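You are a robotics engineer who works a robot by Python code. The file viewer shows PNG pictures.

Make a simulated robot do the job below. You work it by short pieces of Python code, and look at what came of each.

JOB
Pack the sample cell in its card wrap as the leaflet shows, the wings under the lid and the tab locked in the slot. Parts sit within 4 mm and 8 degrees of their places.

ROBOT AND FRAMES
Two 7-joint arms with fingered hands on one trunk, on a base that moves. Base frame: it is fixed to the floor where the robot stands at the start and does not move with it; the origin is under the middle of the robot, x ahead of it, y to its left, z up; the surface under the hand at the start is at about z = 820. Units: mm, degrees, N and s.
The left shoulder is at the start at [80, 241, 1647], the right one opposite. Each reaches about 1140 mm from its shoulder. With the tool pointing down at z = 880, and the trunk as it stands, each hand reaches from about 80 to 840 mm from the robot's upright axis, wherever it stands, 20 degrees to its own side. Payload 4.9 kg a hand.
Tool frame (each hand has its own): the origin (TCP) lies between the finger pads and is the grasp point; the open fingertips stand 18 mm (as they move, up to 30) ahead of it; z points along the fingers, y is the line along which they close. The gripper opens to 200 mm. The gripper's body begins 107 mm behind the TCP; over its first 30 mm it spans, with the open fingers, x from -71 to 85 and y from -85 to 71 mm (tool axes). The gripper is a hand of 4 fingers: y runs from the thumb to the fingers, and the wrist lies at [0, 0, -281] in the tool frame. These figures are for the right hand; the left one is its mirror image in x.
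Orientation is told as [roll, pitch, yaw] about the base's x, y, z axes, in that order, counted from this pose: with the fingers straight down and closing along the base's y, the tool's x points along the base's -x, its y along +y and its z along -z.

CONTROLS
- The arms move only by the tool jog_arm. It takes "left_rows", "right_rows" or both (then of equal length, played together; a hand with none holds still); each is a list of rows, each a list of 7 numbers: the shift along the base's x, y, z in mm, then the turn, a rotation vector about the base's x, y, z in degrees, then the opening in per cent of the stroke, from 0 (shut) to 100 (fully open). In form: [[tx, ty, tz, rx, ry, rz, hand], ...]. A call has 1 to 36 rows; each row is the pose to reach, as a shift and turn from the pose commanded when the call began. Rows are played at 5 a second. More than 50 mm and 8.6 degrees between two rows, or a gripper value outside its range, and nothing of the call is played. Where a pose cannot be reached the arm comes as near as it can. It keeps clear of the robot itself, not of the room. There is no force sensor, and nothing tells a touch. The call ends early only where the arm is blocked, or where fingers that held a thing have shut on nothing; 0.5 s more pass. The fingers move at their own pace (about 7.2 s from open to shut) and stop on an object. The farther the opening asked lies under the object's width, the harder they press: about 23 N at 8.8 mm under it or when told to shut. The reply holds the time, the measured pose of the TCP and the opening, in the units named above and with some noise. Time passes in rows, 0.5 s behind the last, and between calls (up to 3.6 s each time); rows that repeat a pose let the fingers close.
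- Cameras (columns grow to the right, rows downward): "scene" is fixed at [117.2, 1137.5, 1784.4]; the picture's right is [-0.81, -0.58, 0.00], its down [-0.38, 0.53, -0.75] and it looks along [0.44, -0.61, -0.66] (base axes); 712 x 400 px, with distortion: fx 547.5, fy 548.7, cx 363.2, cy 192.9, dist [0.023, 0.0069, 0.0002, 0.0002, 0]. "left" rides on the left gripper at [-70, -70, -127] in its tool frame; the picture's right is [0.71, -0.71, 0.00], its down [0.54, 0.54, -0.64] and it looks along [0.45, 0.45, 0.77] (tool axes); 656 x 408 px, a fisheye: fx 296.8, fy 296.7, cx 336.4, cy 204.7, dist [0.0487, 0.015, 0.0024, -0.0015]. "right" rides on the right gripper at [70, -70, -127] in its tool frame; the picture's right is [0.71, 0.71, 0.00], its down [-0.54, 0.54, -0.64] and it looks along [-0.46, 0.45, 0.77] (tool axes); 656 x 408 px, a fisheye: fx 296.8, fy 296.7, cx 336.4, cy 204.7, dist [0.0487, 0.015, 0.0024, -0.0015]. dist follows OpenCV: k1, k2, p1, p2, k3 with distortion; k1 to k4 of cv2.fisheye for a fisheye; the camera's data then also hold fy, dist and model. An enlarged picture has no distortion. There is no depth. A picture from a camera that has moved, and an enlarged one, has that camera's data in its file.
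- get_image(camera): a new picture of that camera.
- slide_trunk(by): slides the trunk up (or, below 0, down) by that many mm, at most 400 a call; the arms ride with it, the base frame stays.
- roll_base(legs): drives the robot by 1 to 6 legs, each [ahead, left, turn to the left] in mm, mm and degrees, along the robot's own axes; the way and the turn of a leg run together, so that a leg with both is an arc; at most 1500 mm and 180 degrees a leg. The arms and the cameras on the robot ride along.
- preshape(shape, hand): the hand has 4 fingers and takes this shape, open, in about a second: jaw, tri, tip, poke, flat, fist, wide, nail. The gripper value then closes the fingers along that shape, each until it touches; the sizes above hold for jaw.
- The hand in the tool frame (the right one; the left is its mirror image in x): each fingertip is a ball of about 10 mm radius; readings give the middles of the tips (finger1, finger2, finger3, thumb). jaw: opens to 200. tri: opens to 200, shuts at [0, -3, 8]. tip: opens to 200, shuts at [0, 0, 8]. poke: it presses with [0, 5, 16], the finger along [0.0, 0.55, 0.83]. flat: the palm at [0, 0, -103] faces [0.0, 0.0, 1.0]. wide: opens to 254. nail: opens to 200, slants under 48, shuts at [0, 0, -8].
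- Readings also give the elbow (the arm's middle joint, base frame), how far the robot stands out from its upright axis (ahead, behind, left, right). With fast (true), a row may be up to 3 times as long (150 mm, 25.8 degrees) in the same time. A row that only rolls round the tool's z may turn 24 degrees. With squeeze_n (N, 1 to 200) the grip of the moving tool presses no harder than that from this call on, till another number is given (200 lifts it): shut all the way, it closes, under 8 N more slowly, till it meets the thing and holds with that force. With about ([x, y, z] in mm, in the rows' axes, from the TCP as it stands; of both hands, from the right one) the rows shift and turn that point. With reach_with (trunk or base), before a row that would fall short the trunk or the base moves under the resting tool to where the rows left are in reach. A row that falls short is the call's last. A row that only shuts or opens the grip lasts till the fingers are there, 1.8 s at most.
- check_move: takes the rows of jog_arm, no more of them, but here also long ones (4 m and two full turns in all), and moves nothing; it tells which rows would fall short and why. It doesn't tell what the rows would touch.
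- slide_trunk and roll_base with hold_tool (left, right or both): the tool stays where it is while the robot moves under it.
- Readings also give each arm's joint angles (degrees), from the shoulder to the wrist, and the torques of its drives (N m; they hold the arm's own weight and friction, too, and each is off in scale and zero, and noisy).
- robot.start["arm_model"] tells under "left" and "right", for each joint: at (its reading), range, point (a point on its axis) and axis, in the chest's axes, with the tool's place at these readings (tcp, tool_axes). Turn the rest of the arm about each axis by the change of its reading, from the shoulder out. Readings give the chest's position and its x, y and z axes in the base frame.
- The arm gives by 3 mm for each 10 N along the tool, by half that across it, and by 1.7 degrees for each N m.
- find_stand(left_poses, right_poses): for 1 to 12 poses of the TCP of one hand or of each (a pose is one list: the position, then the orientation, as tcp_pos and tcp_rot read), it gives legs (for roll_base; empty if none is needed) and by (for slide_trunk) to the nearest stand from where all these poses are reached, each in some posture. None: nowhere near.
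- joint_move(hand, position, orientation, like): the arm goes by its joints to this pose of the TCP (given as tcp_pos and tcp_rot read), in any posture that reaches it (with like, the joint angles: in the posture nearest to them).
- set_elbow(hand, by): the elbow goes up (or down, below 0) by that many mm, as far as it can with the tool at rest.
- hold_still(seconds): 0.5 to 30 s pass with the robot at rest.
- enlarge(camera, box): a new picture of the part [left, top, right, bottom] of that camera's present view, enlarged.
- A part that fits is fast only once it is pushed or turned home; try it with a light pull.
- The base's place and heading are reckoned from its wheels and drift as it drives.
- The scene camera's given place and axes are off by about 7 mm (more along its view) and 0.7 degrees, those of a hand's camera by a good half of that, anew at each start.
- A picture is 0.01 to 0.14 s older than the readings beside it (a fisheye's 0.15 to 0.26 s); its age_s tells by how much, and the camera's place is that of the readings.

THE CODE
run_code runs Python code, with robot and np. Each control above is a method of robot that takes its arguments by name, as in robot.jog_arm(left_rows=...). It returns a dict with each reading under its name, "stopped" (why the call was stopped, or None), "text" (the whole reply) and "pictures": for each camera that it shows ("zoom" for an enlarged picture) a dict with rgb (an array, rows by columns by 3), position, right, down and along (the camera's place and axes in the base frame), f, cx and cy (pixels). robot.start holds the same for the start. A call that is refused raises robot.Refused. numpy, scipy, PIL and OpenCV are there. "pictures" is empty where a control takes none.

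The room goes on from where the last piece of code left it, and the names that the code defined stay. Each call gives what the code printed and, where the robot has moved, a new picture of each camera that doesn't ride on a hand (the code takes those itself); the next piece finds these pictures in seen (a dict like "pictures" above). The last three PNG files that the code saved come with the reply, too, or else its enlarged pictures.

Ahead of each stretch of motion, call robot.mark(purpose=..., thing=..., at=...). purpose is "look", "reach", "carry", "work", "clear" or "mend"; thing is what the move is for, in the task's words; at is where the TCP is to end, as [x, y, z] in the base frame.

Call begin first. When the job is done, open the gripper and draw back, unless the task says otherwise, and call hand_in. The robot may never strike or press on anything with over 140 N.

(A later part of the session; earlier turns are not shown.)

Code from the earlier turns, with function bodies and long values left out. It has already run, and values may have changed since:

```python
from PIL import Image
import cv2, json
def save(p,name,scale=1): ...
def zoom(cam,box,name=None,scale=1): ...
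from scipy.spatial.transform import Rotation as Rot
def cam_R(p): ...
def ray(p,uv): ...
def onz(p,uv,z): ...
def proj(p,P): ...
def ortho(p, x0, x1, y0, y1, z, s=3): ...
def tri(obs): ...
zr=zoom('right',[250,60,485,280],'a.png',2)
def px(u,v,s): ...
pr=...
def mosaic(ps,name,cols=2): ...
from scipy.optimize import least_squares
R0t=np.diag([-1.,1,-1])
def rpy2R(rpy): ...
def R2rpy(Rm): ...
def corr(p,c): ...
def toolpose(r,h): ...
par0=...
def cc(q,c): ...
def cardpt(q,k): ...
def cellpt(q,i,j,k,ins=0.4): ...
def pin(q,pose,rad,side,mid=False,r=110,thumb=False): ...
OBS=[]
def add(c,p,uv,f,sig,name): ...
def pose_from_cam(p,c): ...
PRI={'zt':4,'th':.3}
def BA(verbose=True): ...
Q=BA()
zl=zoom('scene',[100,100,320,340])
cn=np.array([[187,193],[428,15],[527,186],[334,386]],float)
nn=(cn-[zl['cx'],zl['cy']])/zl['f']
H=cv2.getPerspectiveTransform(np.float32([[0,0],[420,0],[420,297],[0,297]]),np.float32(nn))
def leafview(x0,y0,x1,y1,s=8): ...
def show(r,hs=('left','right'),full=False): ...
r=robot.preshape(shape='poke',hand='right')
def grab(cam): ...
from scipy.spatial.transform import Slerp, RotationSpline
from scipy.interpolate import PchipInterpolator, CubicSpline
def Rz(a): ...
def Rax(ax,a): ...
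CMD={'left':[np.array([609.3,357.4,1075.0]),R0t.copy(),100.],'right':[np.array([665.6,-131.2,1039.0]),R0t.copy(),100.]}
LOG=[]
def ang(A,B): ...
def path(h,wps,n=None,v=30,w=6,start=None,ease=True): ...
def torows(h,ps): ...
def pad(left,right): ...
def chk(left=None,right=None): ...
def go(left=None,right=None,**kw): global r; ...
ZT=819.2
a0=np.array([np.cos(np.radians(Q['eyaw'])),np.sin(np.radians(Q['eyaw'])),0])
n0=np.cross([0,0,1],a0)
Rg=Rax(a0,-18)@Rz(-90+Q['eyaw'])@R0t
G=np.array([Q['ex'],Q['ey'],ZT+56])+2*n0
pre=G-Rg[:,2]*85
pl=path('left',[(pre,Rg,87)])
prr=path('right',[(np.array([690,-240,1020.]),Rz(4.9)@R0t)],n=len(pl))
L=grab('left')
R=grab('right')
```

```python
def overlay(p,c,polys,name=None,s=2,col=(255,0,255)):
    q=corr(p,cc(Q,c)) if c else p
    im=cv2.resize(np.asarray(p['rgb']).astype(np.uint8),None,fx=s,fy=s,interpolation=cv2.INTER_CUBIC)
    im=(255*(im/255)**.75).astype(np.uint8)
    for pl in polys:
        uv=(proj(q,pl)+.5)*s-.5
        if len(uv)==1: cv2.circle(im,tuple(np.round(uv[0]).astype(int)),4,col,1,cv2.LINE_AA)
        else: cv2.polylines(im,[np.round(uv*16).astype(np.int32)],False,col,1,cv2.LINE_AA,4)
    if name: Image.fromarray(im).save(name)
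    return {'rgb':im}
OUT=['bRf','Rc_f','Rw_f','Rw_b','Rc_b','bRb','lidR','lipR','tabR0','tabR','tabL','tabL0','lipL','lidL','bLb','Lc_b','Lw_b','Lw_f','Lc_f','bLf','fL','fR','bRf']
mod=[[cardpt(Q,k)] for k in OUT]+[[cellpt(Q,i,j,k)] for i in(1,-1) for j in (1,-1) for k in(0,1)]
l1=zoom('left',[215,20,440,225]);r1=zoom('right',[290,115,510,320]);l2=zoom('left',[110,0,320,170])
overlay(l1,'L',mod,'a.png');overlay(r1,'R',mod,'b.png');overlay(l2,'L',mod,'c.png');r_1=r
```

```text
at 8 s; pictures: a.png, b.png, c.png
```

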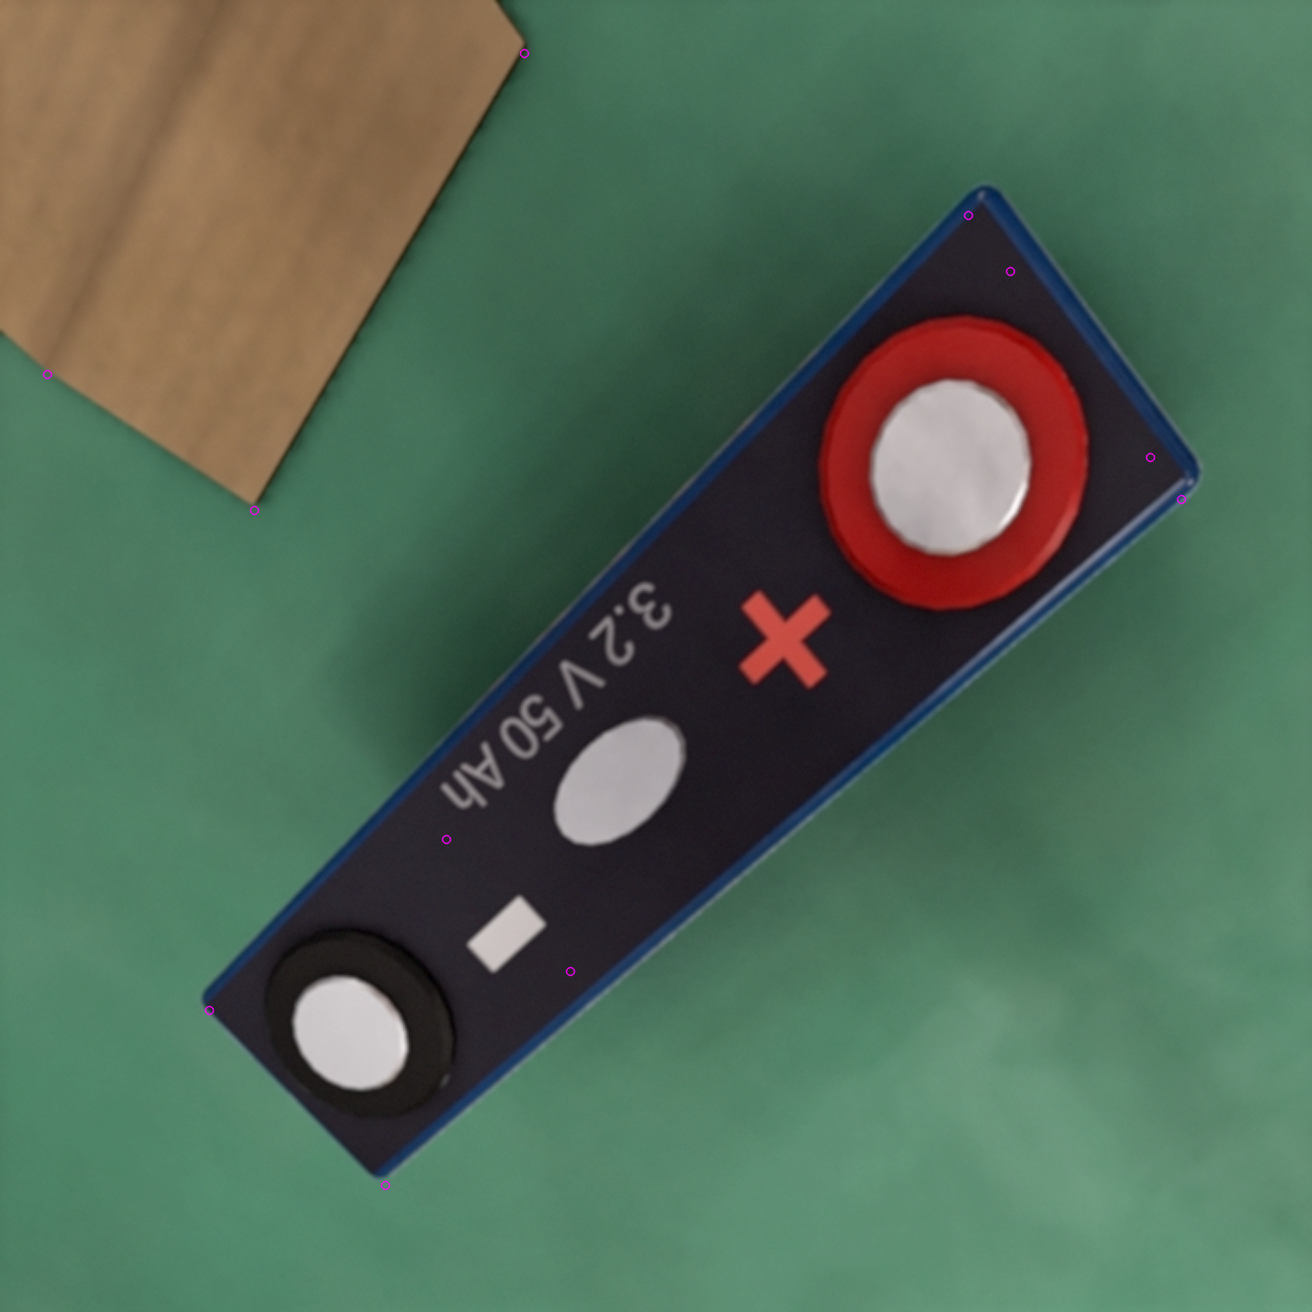

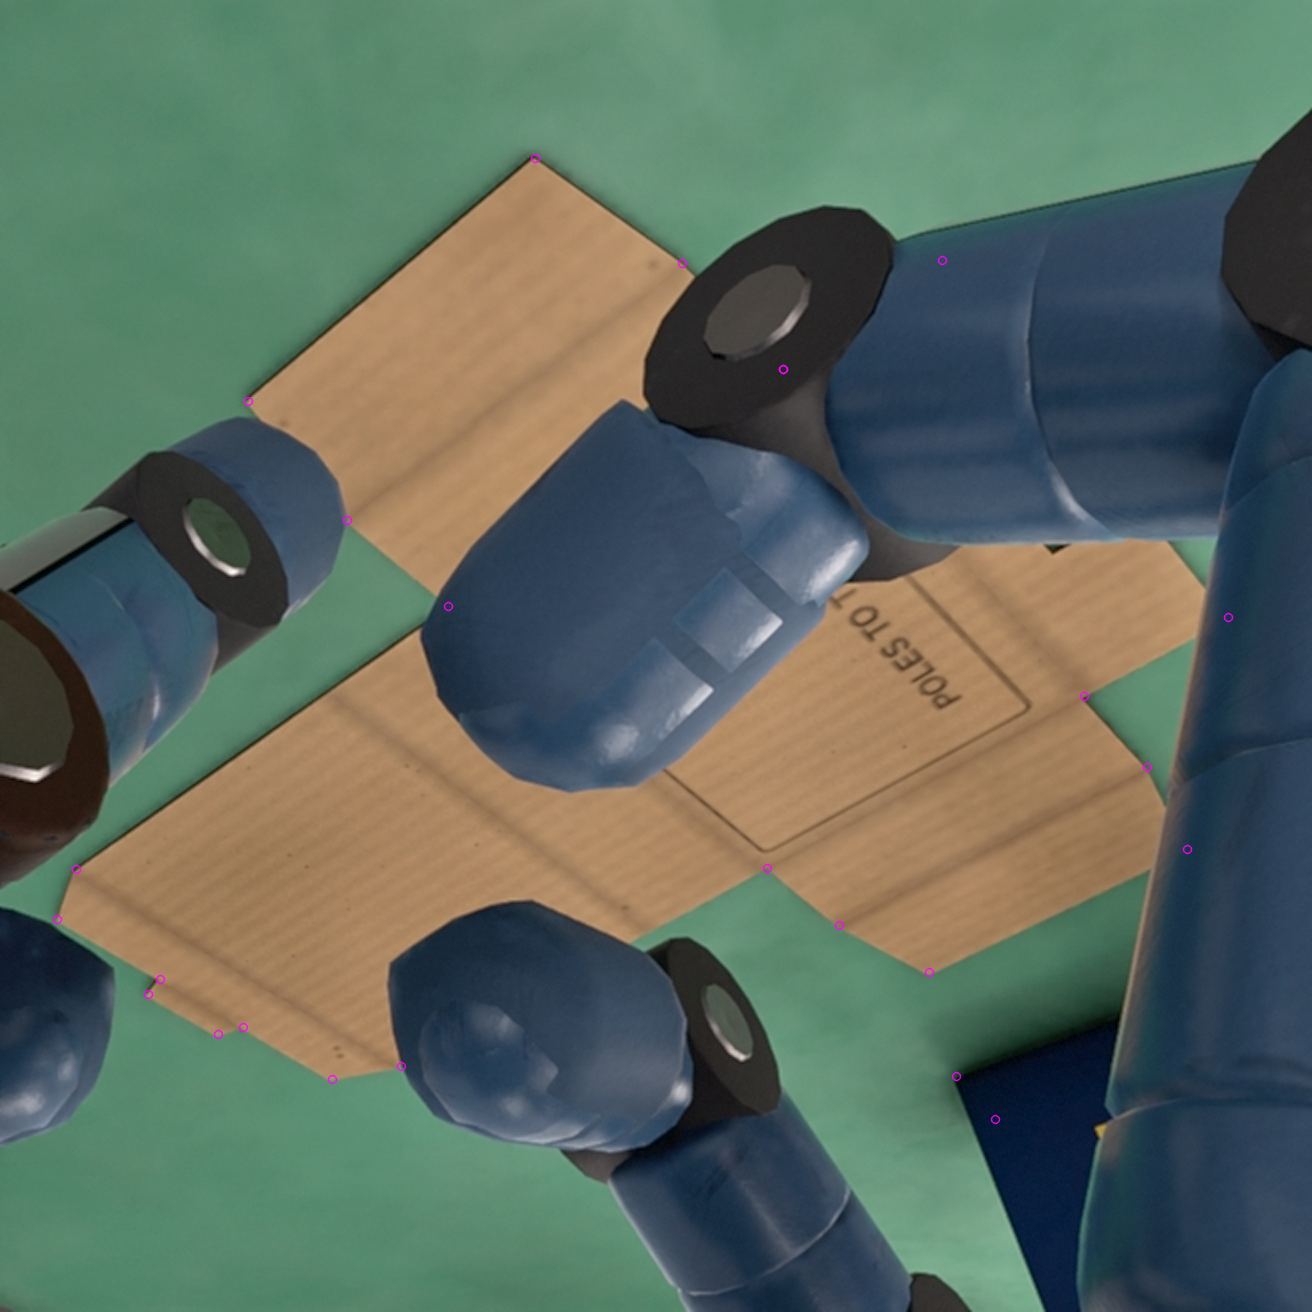

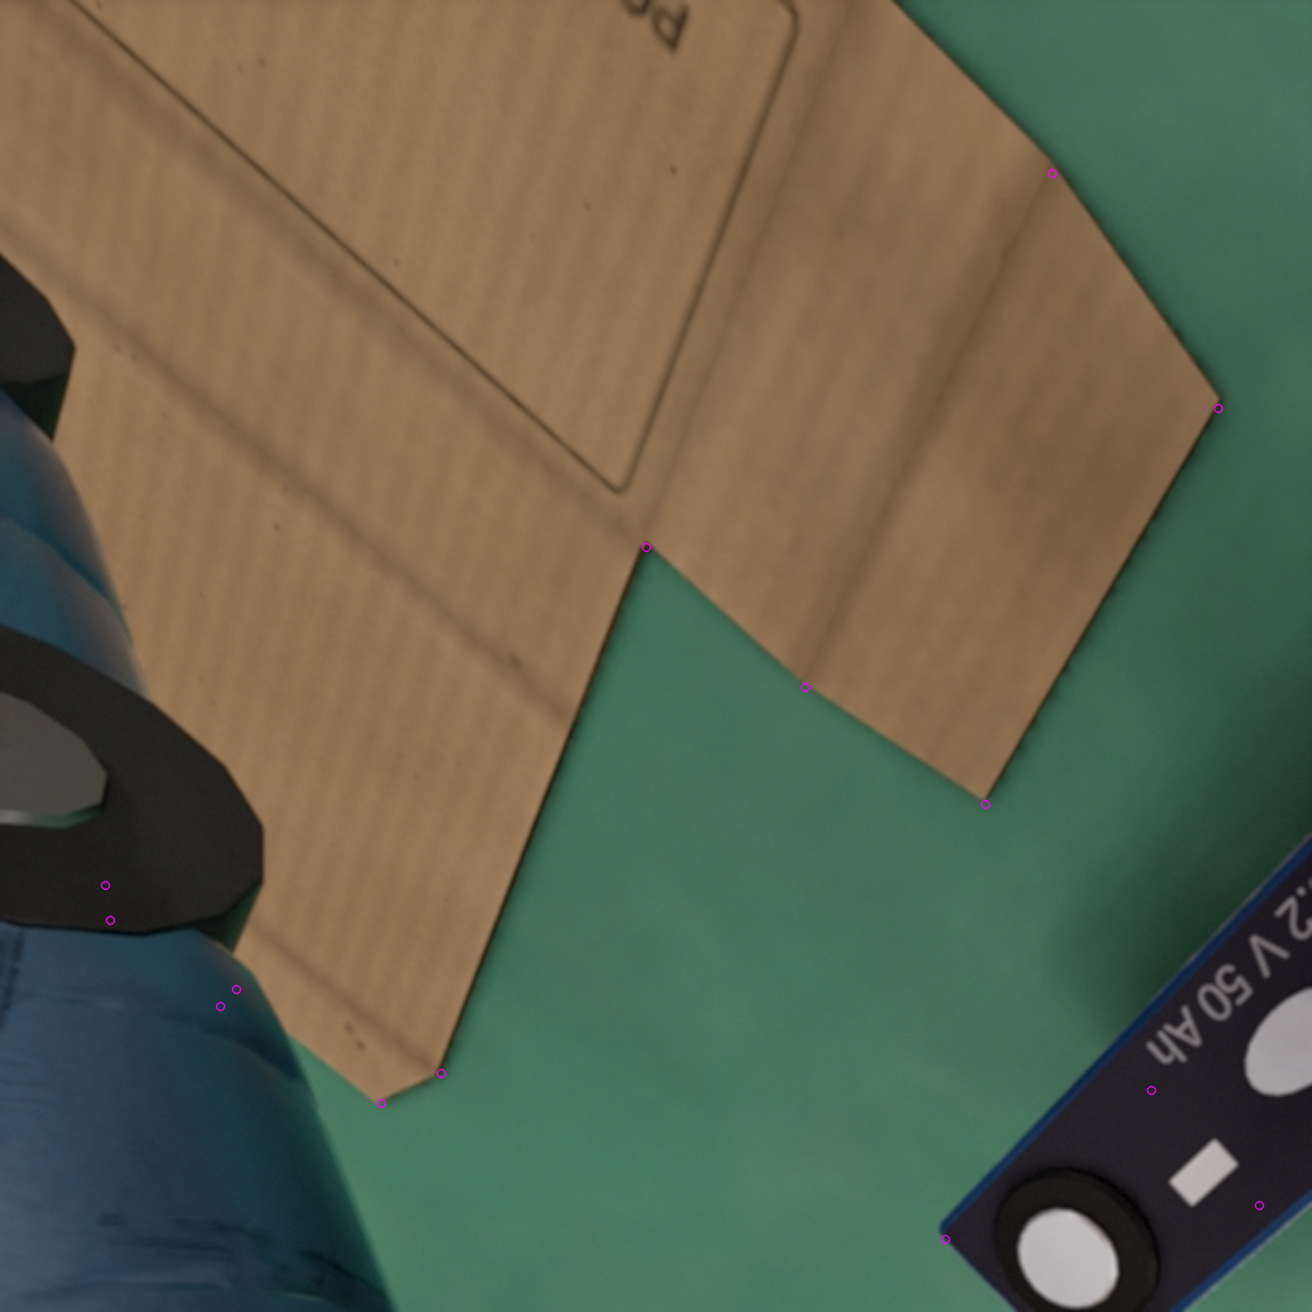

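```python
def voff(name):
    for a in 'xyz': par0[name+a]=0.;PRI[name+a]=1.0
    return lambda q: np.array([q[name+a] for a in 'xyz'])
vL1=voff('vL1');vR1=voff('vR1');vR0=voff('vR0');vL0=voff('vL0');tL0=voff('tL0');tR0=voff('tR0')
for i,o in enumerate(OBS):
    c,p,uv,f,s,n=o
    fs=[f]+([vR0] if c=='R' else [vL0] if c=='L' else [])
    if n=='pinL' or (c=='L' and n in('pin','tip')): fs.append(tL0)
    if n=='pinR' or (c=='R' and n in('pin','tip')): fs.append(tR0)
    OBS[i]=(c,p,uv,lambda q,fs=fs:sum(g(q) for g in fs),s,n)
for k,v in {(-1,-1,1):(985,186),(-1,1,1):(1200,476),(1,1,1):(379,1177),(1,-1,1):(202,999)}.items(): add('L',l1,px(*v,2),lambda q,k=k:cellpt(q,*k)+vL1(q),1,'cell'+str(k))
for k,v in {'Lw_f':(1221,399),'Lw_b':(986,799),'bLb':(648,542),'lidL':(440,1073),'lipL':(379,1103)}.items(): add('L',l2,px(*v,2),lambda q,k=k:cardpt(q,k)+vL1(q),1,k)
for k,v in {'Rw_f':(534,157),'Rw_b':(248,402),'lidR':(76,870),'lipR':(57,920),'tabR':(148,995),'tabL':(218,1035),'lipL':(332,1080),'bLb':(768,869),'Lw_b':(931,974),'bLf':(1084,697)}.items(): add('R',r1,px(*v,2),lambda q,k=k:cardpt(q,k)+vR1(q),1,k)
Q=BA()
```

```text
zt=817.79(1.27) cx=700.38(0.78) cy=-1.92(0.94) cyaw=4.92(0.10) bu=53.89(0.21) bv=78.73(0.27) wall=41.60(0.50) wing=45.01(0.49) wu=45.44(0.18) fw=42.68(0.28) bk=43.98(0.80) lid=113.75(0.93) lip=23.50(0.47) lipv=66.48(0.34) tab=9.33(0.43) tv0=20.19(0.40) tv1=17.16(0.28) s0=19.25(0.27) s1=25.21(0.27) sv=22.03(0.19) fv=78.04(0.31) lv=78.57(0.35) wcu=53.39(0.46) ex=678.87(0.74) ey=254.75(0.83) eyaw=-1.87(0.14) eL=147.99(0.66) eT=38.23(0.24) eH=97.31(0.63) zd=-15.92(0.68) w=10.09(0.34) rm=95.30(0.43) zm=-57.14(1.06) wm=11.68(0.80) wt=10.21(0.67) th=1.58(0.27) S0=1.86(2.70) S1=2.19(2.38) S2=-2.06(4.11) S3=0.13(0.10) S4=-0.90(0.11) S5=0.55(0.10) L0=2.22(1.02) L1=3.80(1.22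) L2=-0.38(1.09) L3=-0.20(0.16) L4=-0.16(0.12) L5=-0.11(0.11) R0=-1.04(1.41) R1=-6.63(1.36) R2=-2.98(1.30) R3=0.41(0.07) R4=-0.26(0.12) R5=-0.01(0.09) vL1x=-0.24(0.88) vL1y=-0.35(0.89) vL1z=0.62(0.89) vR1x=-0.01(0.73) vR1y=0.35(0.76) vR1z=0.33(0.76) vR0x=0.19(0.72) vR0y=-0.05(0.75) vR0z=-0.25(0.75) vL0x=-0.32(0.89) vL0y=0.22(0.88) vL0z=-0.64(0.89) tL0x=-1.01(0.75) tL0y=2.12(0.92) tL0z=0.37(0.82) tR0x=0.59(0.80) tR0y=-1.72(1.23) tR0z=-0.17(0.82)
S pinL [2.28 1.3 ]
at 8 s; pictures: none, as the robot has not moved
```

```python
ZT=818.3
a0=np.array([np.cos(np.radians(Q['eyaw'])),np.sin(np.radians(Q['eyaw'])),0]);n0=np.cross([0,0,1],a0)
Rg=Rax(a0,-18)@Rz(-90+Q['eyaw'])@R0t
G=np.array([Q['ex'],Q['ey'],ZT+57])+2*n0
pl=path('left',[(G,Rg,80)],v=18)+[[G,Rg,66]]*2
go(pl,squeeze_n=20)
robot.mark(purpose='carry',thing='sample cell',at=[735,1,880])
go(path('left',[(G+[0,-4,35],Rax(a0,5)@Rg)],n=4))
L=grab('left');save(L,'a.png',1.6);zs=zoom('scene',[330,120,490,240],'b.png',1.8)
```

```text
stopped None clock 10.6
left [679.4, 256.8, 876.5] [0.0, -17.7, -91.8] w 140.9 tip
  tips [[-127.2, 0.1, 1.2], [-0.4, 80.4, 7.7], [125.3, -0.7, 2.4], [-0.1, -80.9, 7.3]]
  q [13.2, 21.6, -5.7, 60.4, 19.7, -85.0, -12.1] tau [1.07, 22.3, 0.92, 13.46, 0.61, -1.03, 0.03] elb [278.3, 280.9, 1247.3]
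left err [0.47 0.05 1.2 ] [ 0.3  -0.01  0.07]
stopped None clock 11.9
left [678.2, 253.5, 910.9] [0.1, -12.9, -91.8] w 145.8 tip
  tips [[-115.4, -0.6, 6.3], [0.6, 80.1, 7.6], [127.5, -0.3, 1.0], [-0.3, -82.5, 9.4]]
  q [12.1, 19.4, -7.2, 69.5, 15.2, -90.0, -7.4] tau [1.45, 29.39, 1.9, 18.36, 1.47, -0.38, 0.02] elb [265.7, 277.7, 1235.9]
left err [-0.73  0.75  0.6 ] [ 0.1  -0.1   0.09]
at 12 s; pictures: scene, a.png, b.png
```

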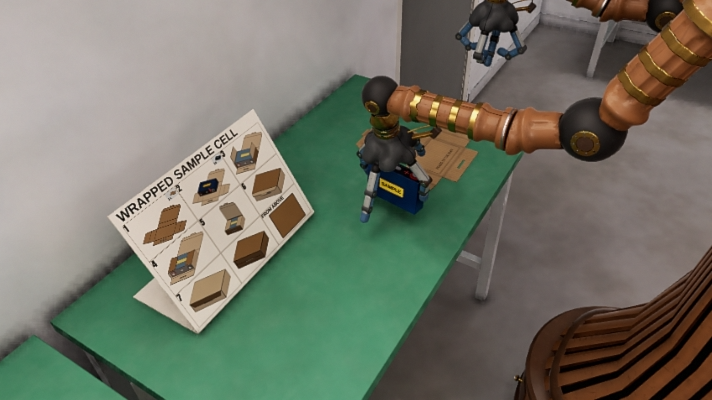

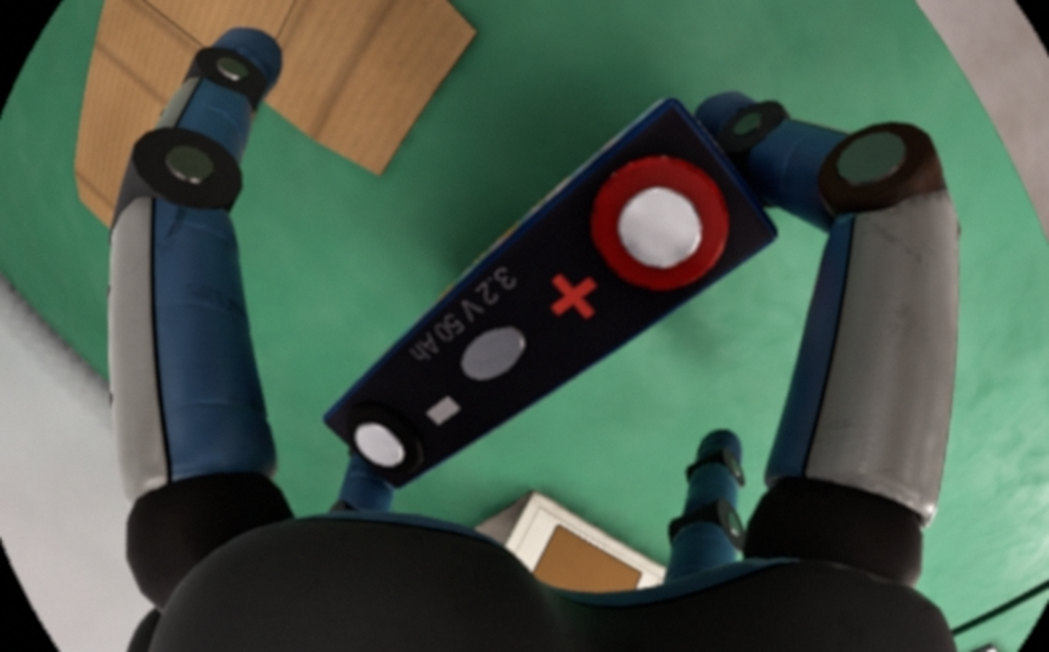

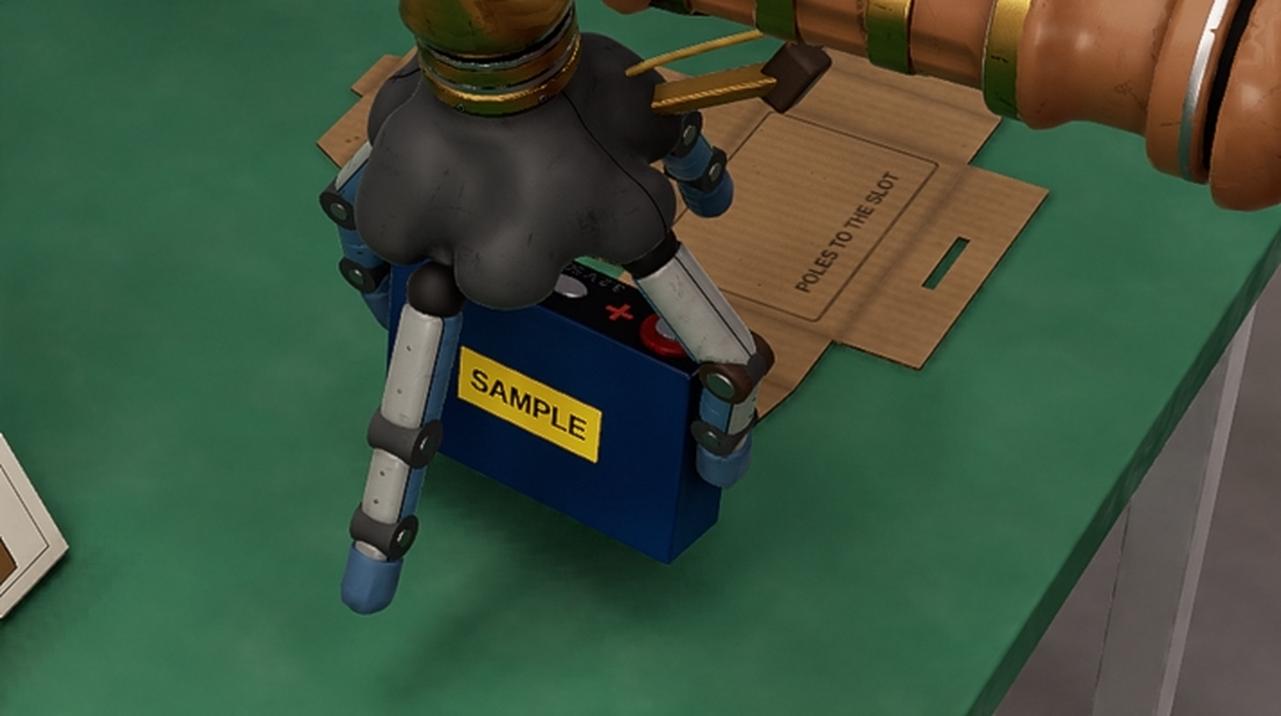

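```python
def setcard(cx,cy,yaw):
    global CC,YAW,EU,EV,EZ,RC
    CC=np.array([cx,cy,ZT]);YAW=yaw;RC=Rz(yaw);EU,EV,EZ=RC.T
def W(u,v,z): return CC+RC@np.array([u,v,z],float)
def U(P): return (np.array(P,float)-CC)@RC
setcard(Q['cx'],Q['cy'],Q['cyaw'])
for k in('oRf','oLf','oLb','oRb'): print(k,U(onz(corr(zr,cc(Q,'R')),px(*pr[k],2),Q['zt']+Q['th'])[0]))
def RL(phi): return Rax(EV,-phi)@Rz(YAW-180)@R0t
print(RL(18)[:,2])
def tipp(th,a=21,h=57,u0=51.5,dz=0):
    t=np.radians(th);return W(u0+a*np.cos(t)-h*np.sin(t),0,1.6+a*np.sin(t)+h*np.cos(t)+dz)
e=tipp(36,dz=12)
Rm=Slerp([0,1],Rot.from_matrix([CMD['left'][1],RL(18)]))(.5).as_matrix()
m=(CMD['left'][0]+e)/2;m[2]=918
pl=path('left',[(m,Rm),(e,RL(18))],v=25,w=6)
chk(pl);go(pl)
L=grab('left');R=grab('right');mosaic([L,R],'a.png',1);zs=zoom('scene',[350,90,510,210],'b.png',1.8)
```

```text
oRf [-41.35 -71.14   1.07]
oLf [-41.53  71.52   1.07]
oLb [49.85 70.68  1.07]
oRb [ 49.54 -71.36   1.07]
[ 0.31  0.03 -0.95]
19 every row is in reach
left fingertips at the last pose, as now bent (base frame): [[628.0, -8.0, 849.0], [745.0, -78.0, 883.0], [856.0, 12.0, 929.0], [730.0, 83.0, 882.0]]
stopped None clock 16.8
left [734.0, 1.0, 890.7] [-0.1, 18.0, -175.0] w 149.5 tip
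  tips [[-115.4, -0.6, 6.3], [-1.4, 79.5, 7.8], [127.5, -0.3, 1.0], [-0.3, -82.5, 9.4]]
  q [-4.3, 24.5, -32.1, 61.3, 1.0, -68.2, -49.6] tau [1.16, 31.42, 4.02, 19.8, -1.09, 0.92, -0.06] elb [294.3, 204.5, 1253.1]
left err [-1.23 -0.08  0.34] [0.09 0.01 0.12]
at 17 s; pictures: scene, a.png, b.png
```

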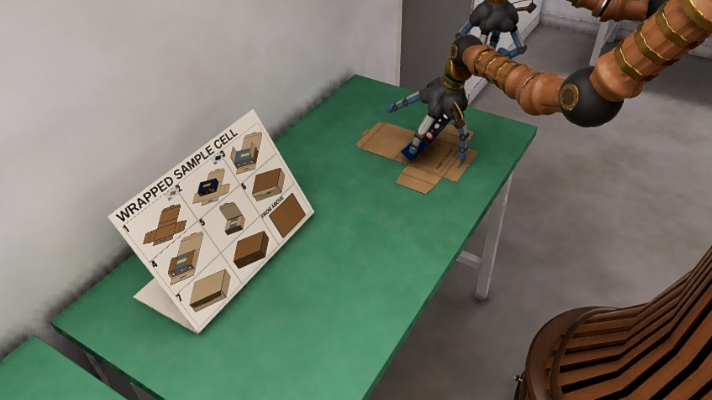

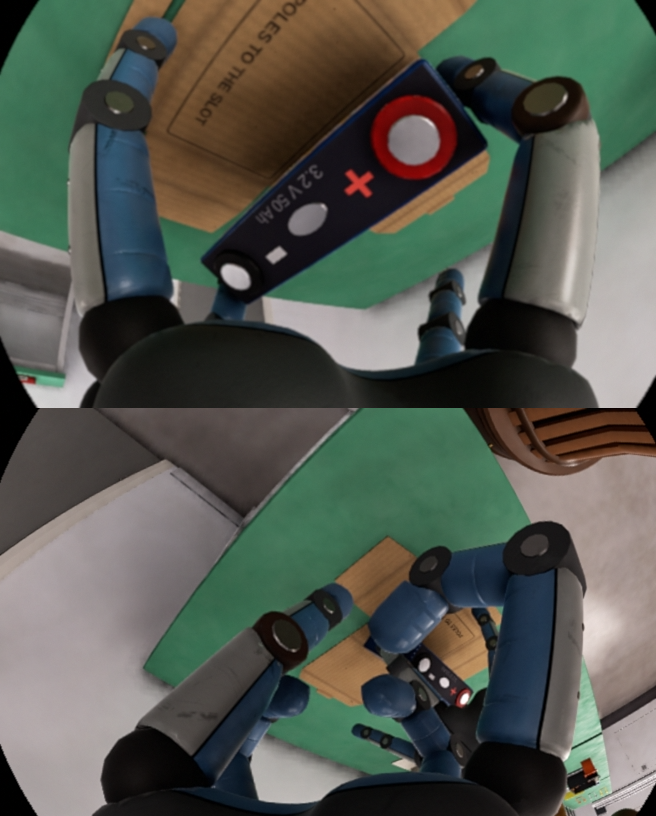

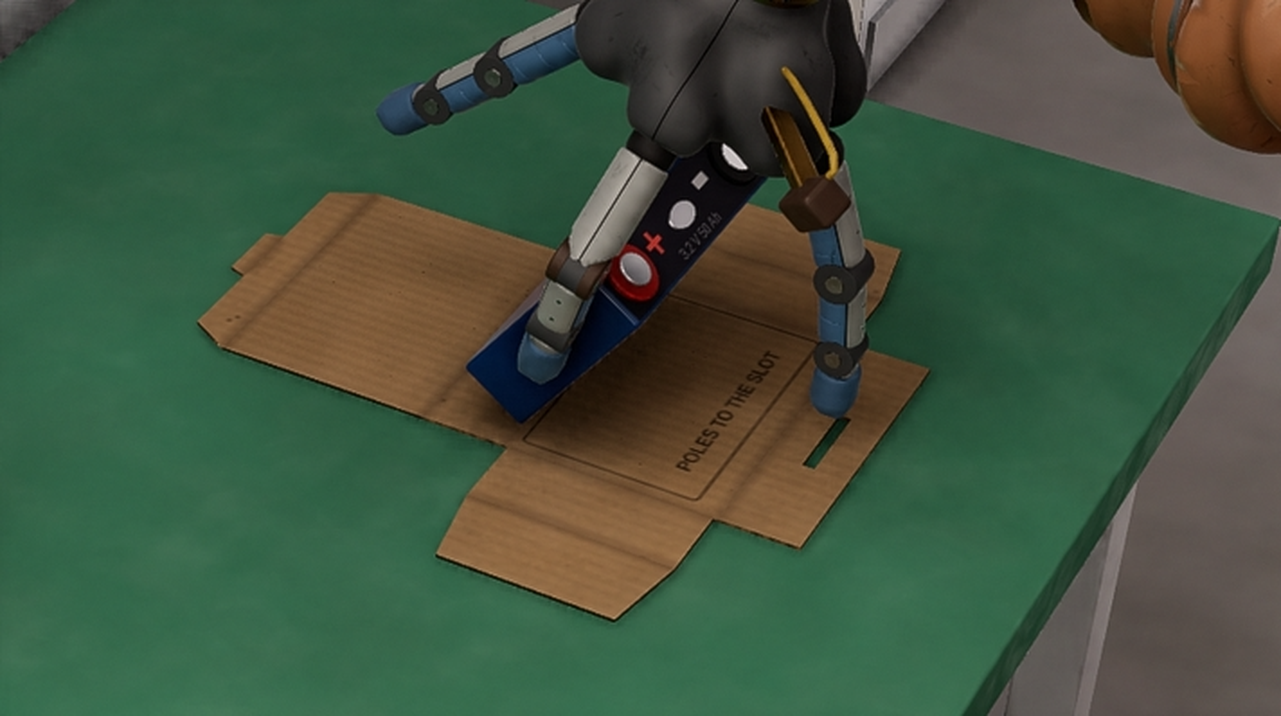

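```python
def cellbox(th,u0,v0,z0,yaw=0):
    t=np.radians(th);pts={}
    for a in (0,1):
        for h in (0,1):
            for s in (1,-1):
                A=38.2*a;Hh=97.3*h;d=Rz(yaw)@np.array([A*np.cos(t)-Hh*np.sin(t),s*74,A*np.sin(t)+Hh*np.cos(t)])
                pts[(a,h,s)]=W(*(d+[u0,v0,z0]))
    return pts
def boxlines(b): return [[b[k],b[j]] for k in b for j in b if k<j and sum(x!=y for x,y in zip(k,j))==1]
outl=[W(u,v,1.1) for u,v in[(-41.4,-71.2),(-41.4,71.2),(49.7,71.2),(49.7,-71.2),(-41.4,-71.2)]]
mod=boxlines(cellbox(36,51.5,0,13.6))+[outl]+[[cardpt(Q,k)] for k in OUT]
l1=zoom('left',[150,10,500,320]);zs=zoom('scene',[390,110,480,185])
overlay(l1,'L',mod,'a.png');overlay(zs,'S',mod,'b.png');
```

```text
at 17 s; pictures: a.png, b.png
```

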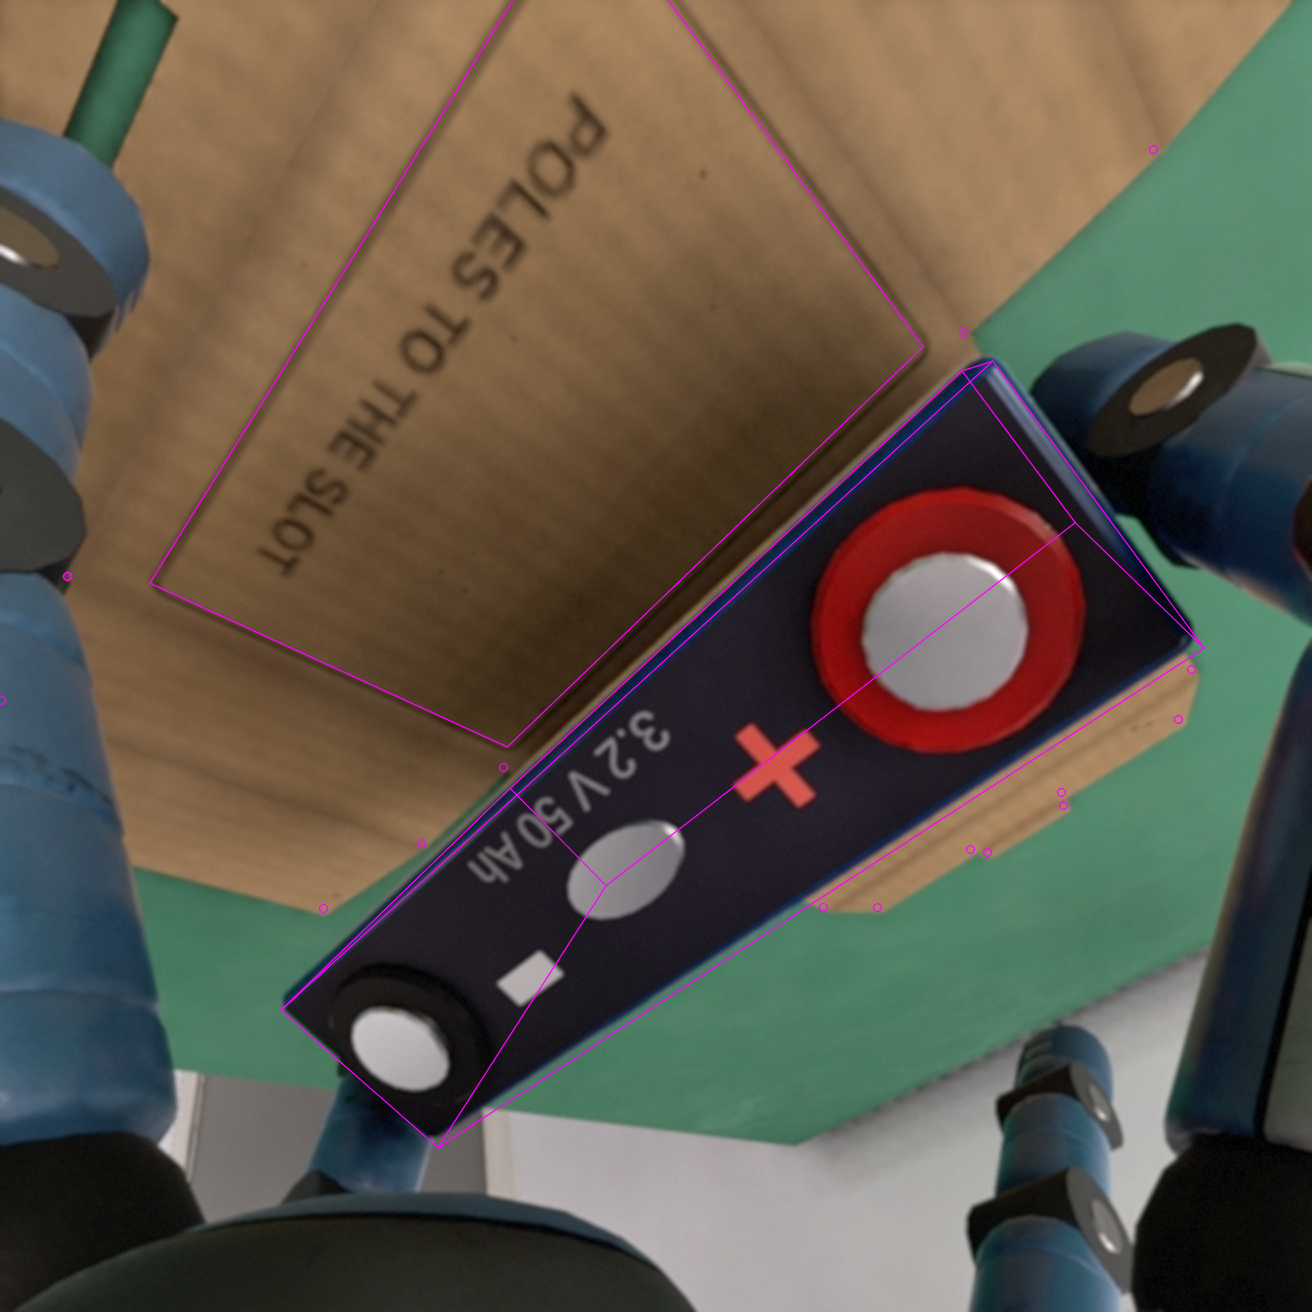

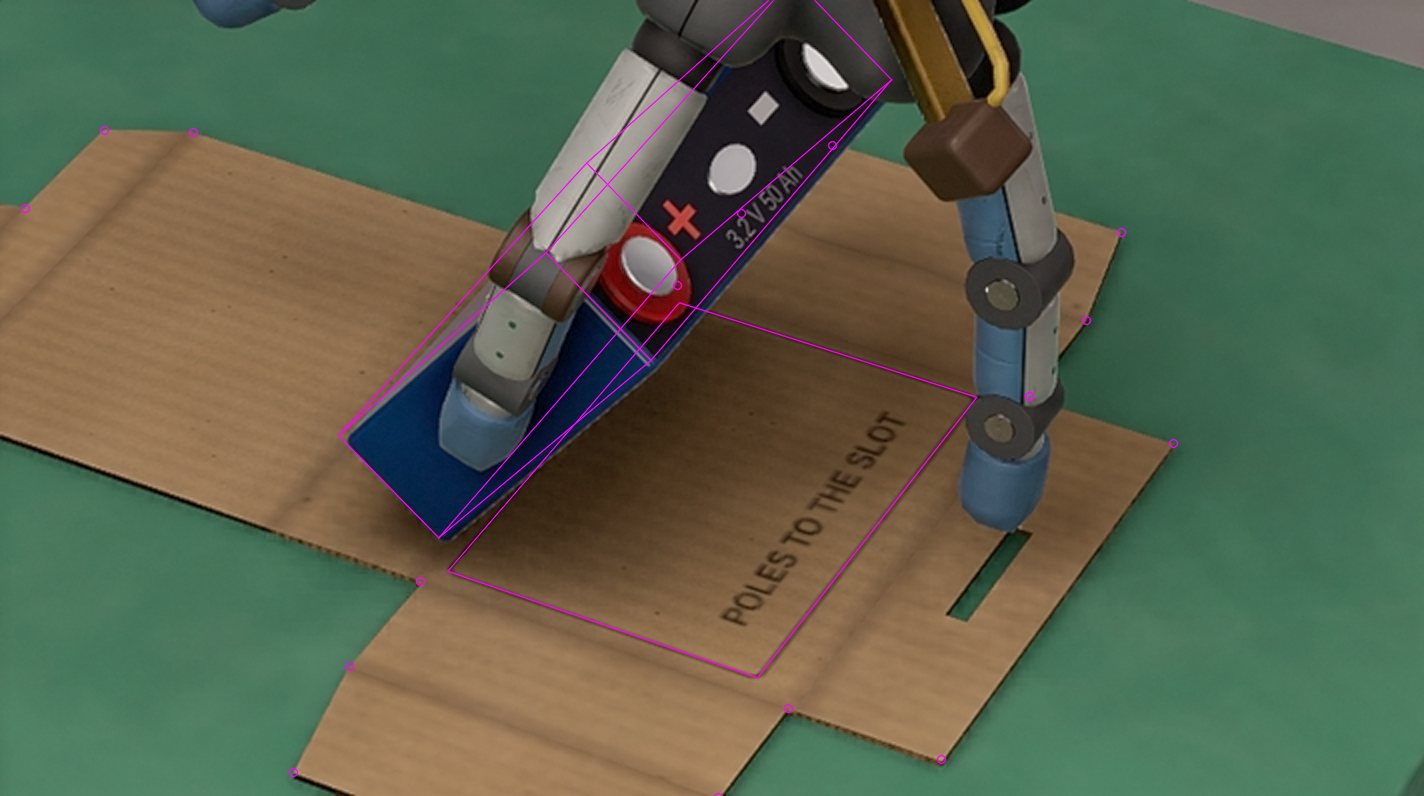

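```python
def lay(th,dz=0):
    phi=np.interp(th,[36,50,60,70,80,90],[18,16,13,9.5,5.5,1]);Rr=RL(phi)
    return [tipp(th,19.1,51.3,52.7,dz)-6*Rr[:,2],Rr,66]
pl=[lay(36,8),lay(36,4),lay(36,1),lay(38,0)]+[lay(t,-.3) for t in (42,47,52,57,62,66)]
go(pl)
mod=boxlines(cellbox(66,51.5,0,1.3))+[outl]+[[cardpt(Q,k)] for k in OUT]
l1=zoom('left',[150,10,500,320]);zs=zoom('scene',[390,110,480,185])
overlay(l1,'L',mod,'a.png',1.5);overlay(zs,'S',mod,'b.png');
```

```text
stopped None clock 19.2
left [712.6, -0.7, 863.5] [-0.1, 11.1, -175.3] w 150.1 tip
  tips [[-115.4, -0.6, 6.3], [1.1, 79.0, 7.8], [127.5, -0.3, 1.0], [-0.3, -82.5, 9.4]]
  q [-6.1, 26.8, -31.0, 55.0, 6.6, -69.8, -51.8] tau [1.49, 30.98, 3.08, 17.92, -0.7, 0.33, 0.06] elb [309.7, 195.5, 1263.3]
left err [-0.2   0.15 -0.31] [ 0.11 -0.19 -0.2 ]
at 19 s; pictures: scene, a.png, b.png
```

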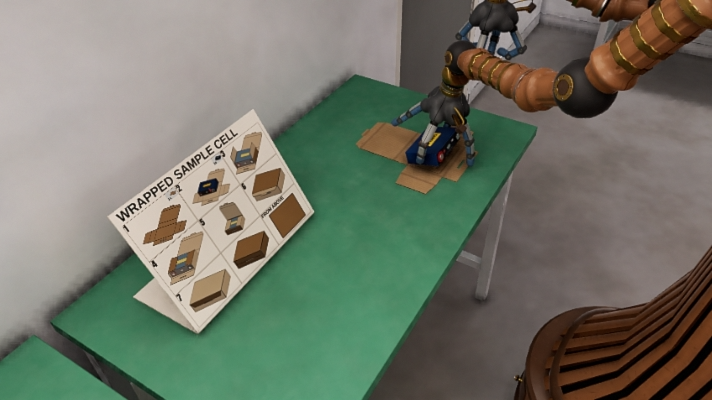

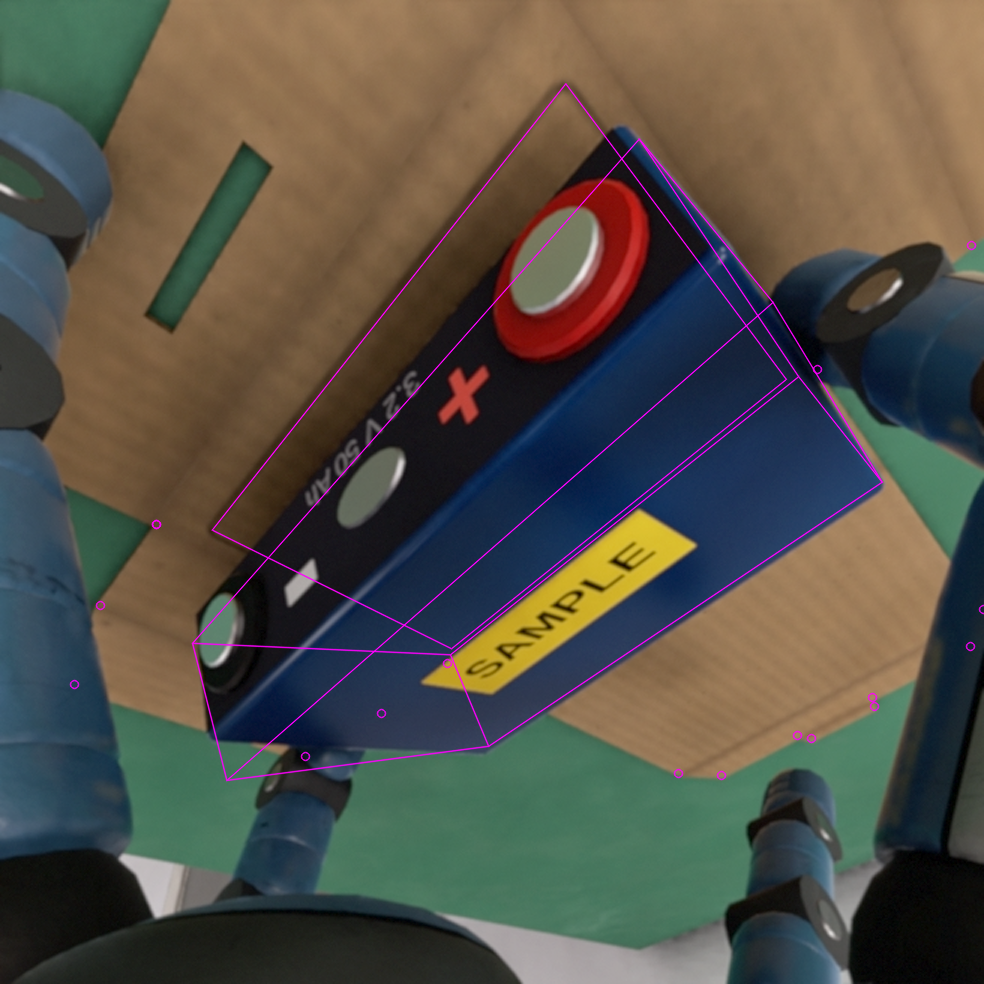

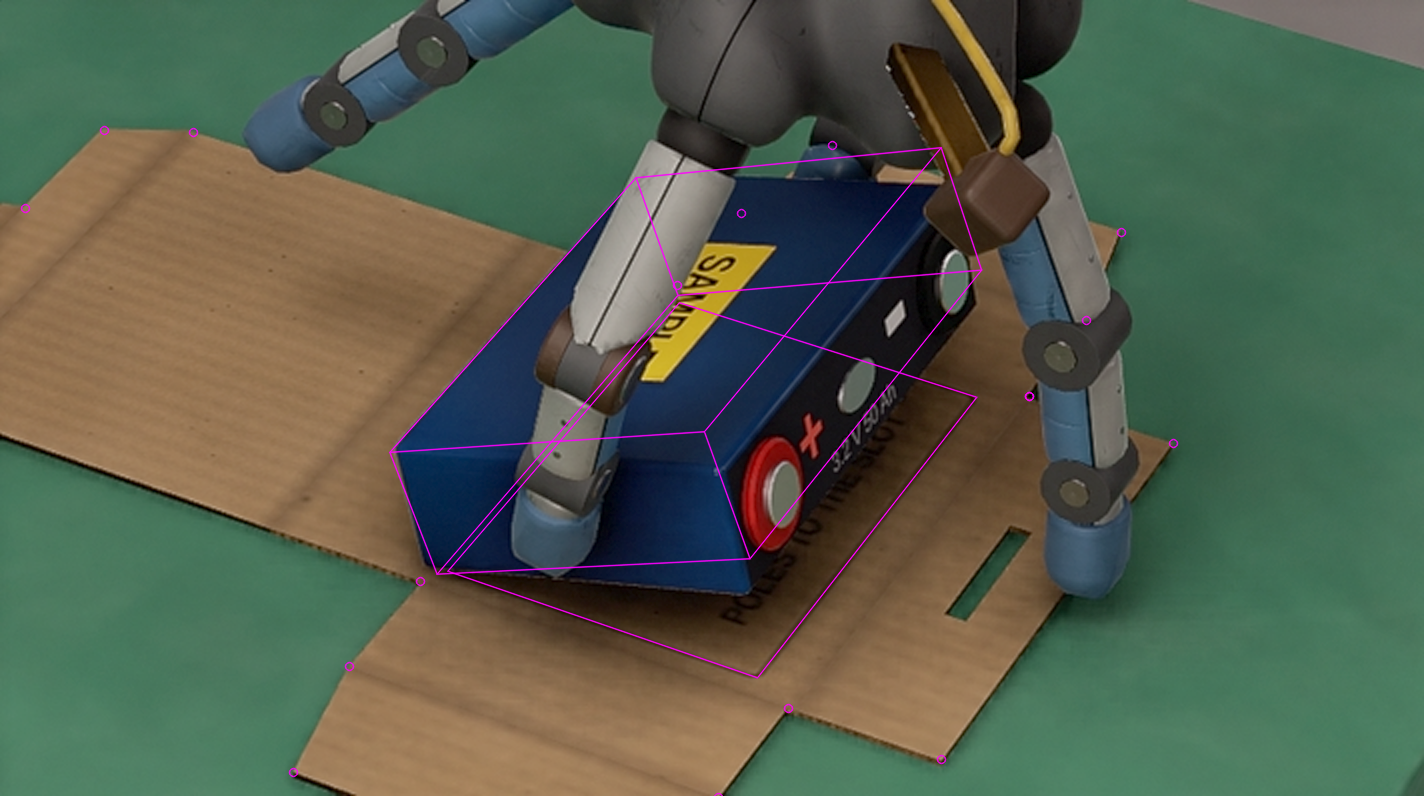

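```python
def fitcell(obs,x0,free):
    x0=np.array(x0,float)
    def res(y):
        x=x0.copy();x[free]=y;b=cellbox(*x);o=[]
        for p,c,s,pts in obs:
            q=corr(p,cc(Q,c)) if c else p
            for k,uv in pts.items(): o.append((proj(q,b[k])[0]-px(*uv,s))/p['f']*np.linalg.norm(b[k]-q['position']))
        return np.concatenate(o)
    s=least_squares(res,x0[free]);x0[free]=s.x;print(x0,'res',s.fun);return x0
os_=(zs,'S',2,{(1,0,1):(396,451),(0,0,1):(426,566),(0,1,1):(749,598),(1,1,1):(718,468),(0,1,-1):(977,303)})
ol=(l1,'L',1.5,{(0,1,1):(621,123),(1,1,-1):(207,740),(1,0,1):(884,483),(1,0,-1):(486,752)})
fitcell([os_],[70,52,0,1.5,0],[0,1,2,3,4]);fitcell([ol],[70,52,0,1.5,0],[0,1,2,3,4]);x=fitcell([os_,ol],[70,52,0,1.5,0],[0,1,2,3,4])
ball=U(CMD['left'][0]+8*CMD['left'][1][:,2]);t=np.radians(x[0]);d=ball-x[1:4]
print(ball,'a',d[0]*np.cos(t)+d[2]*np.sin(t),'h',-d[0]*np.sin(t)+d[2]*np.cos(t))
```

```text
[73.33 57.75 -5.8  -3.51  0.14] res [-0.48 -0.73 -0.03  0.91 -0.05 -1.08  0.58  0.18 -0.02  0.72]
[73.23 54.77 -0.34  2.15 -0.12] res [-0.34 -0.82  0.76  0.17 -0.12  0.97 -0.28 -0.26]
[73.4  55.12 -0.23  1.65 -0.03] res [-0.72 -1.25 -0.29  0.55  0.04 -1.14  0.68 -0.08  0.81  0.37 -0.48 -0.84  1.22 -0.45 -0.2   0.63  0.03 -0.63]
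[13.98  0.   37.65] a 22.75149142931261 h 49.70644328925547
at 19 s; pictures: none, as the robot has not moved
```

```python
def lay2(th,phi,u0,dz):
    Rr=RL(phi);return [tipp(th,22.7,49.7,u0,dz)-8*Rr[:,2],Rr,66]
pl=[lay2(73.4,10.5,53.5,1.5),lay2(73.4,10,51.6,1.0),lay2(77,8,51.4,0),lay2(81,6,51.4,0),lay2(85,4,51.4,0),lay2(88,2.5,51.4,0),lay2(90,1.5,51.4,.3)]
go(pl)
mod=boxlines(cellbox(90,52,0,1.3))+[[cardpt(Q,k)] for k in OUT]
l1=zoom('left',[150,10,500,320]);zs=zoom('scene',[390,110,480,185])
overlay(l1,'L',mod,'a.png',2);overlay(zs,'S',mod,'b.png');
```

```text
stopped None clock 20.8
left [702.3, -1.9, 853.1] [-0.2, 1.6, -175.2] w 149.9 tip
  tips [[-115.4, -0.6, 6.3], [1.1, 79.0, 7.8], [127.5, -0.3, 1.0], [0.1, -82.4, 8.1]]
  q [-9.3, 33.1, -28.8, 43.4, 14.6, -72.1, -55.4] tau [0.73, 29.27, 3.77, 14.24, 0.33, -0.25, 0.0] elb [345.2, 174.1, 1290.8]
left err [ 0.44 -0.11  2.2 ] [ 0.21 -0.08 -0.11]
at 21 s; pictures: scene, a.png, b.png
```

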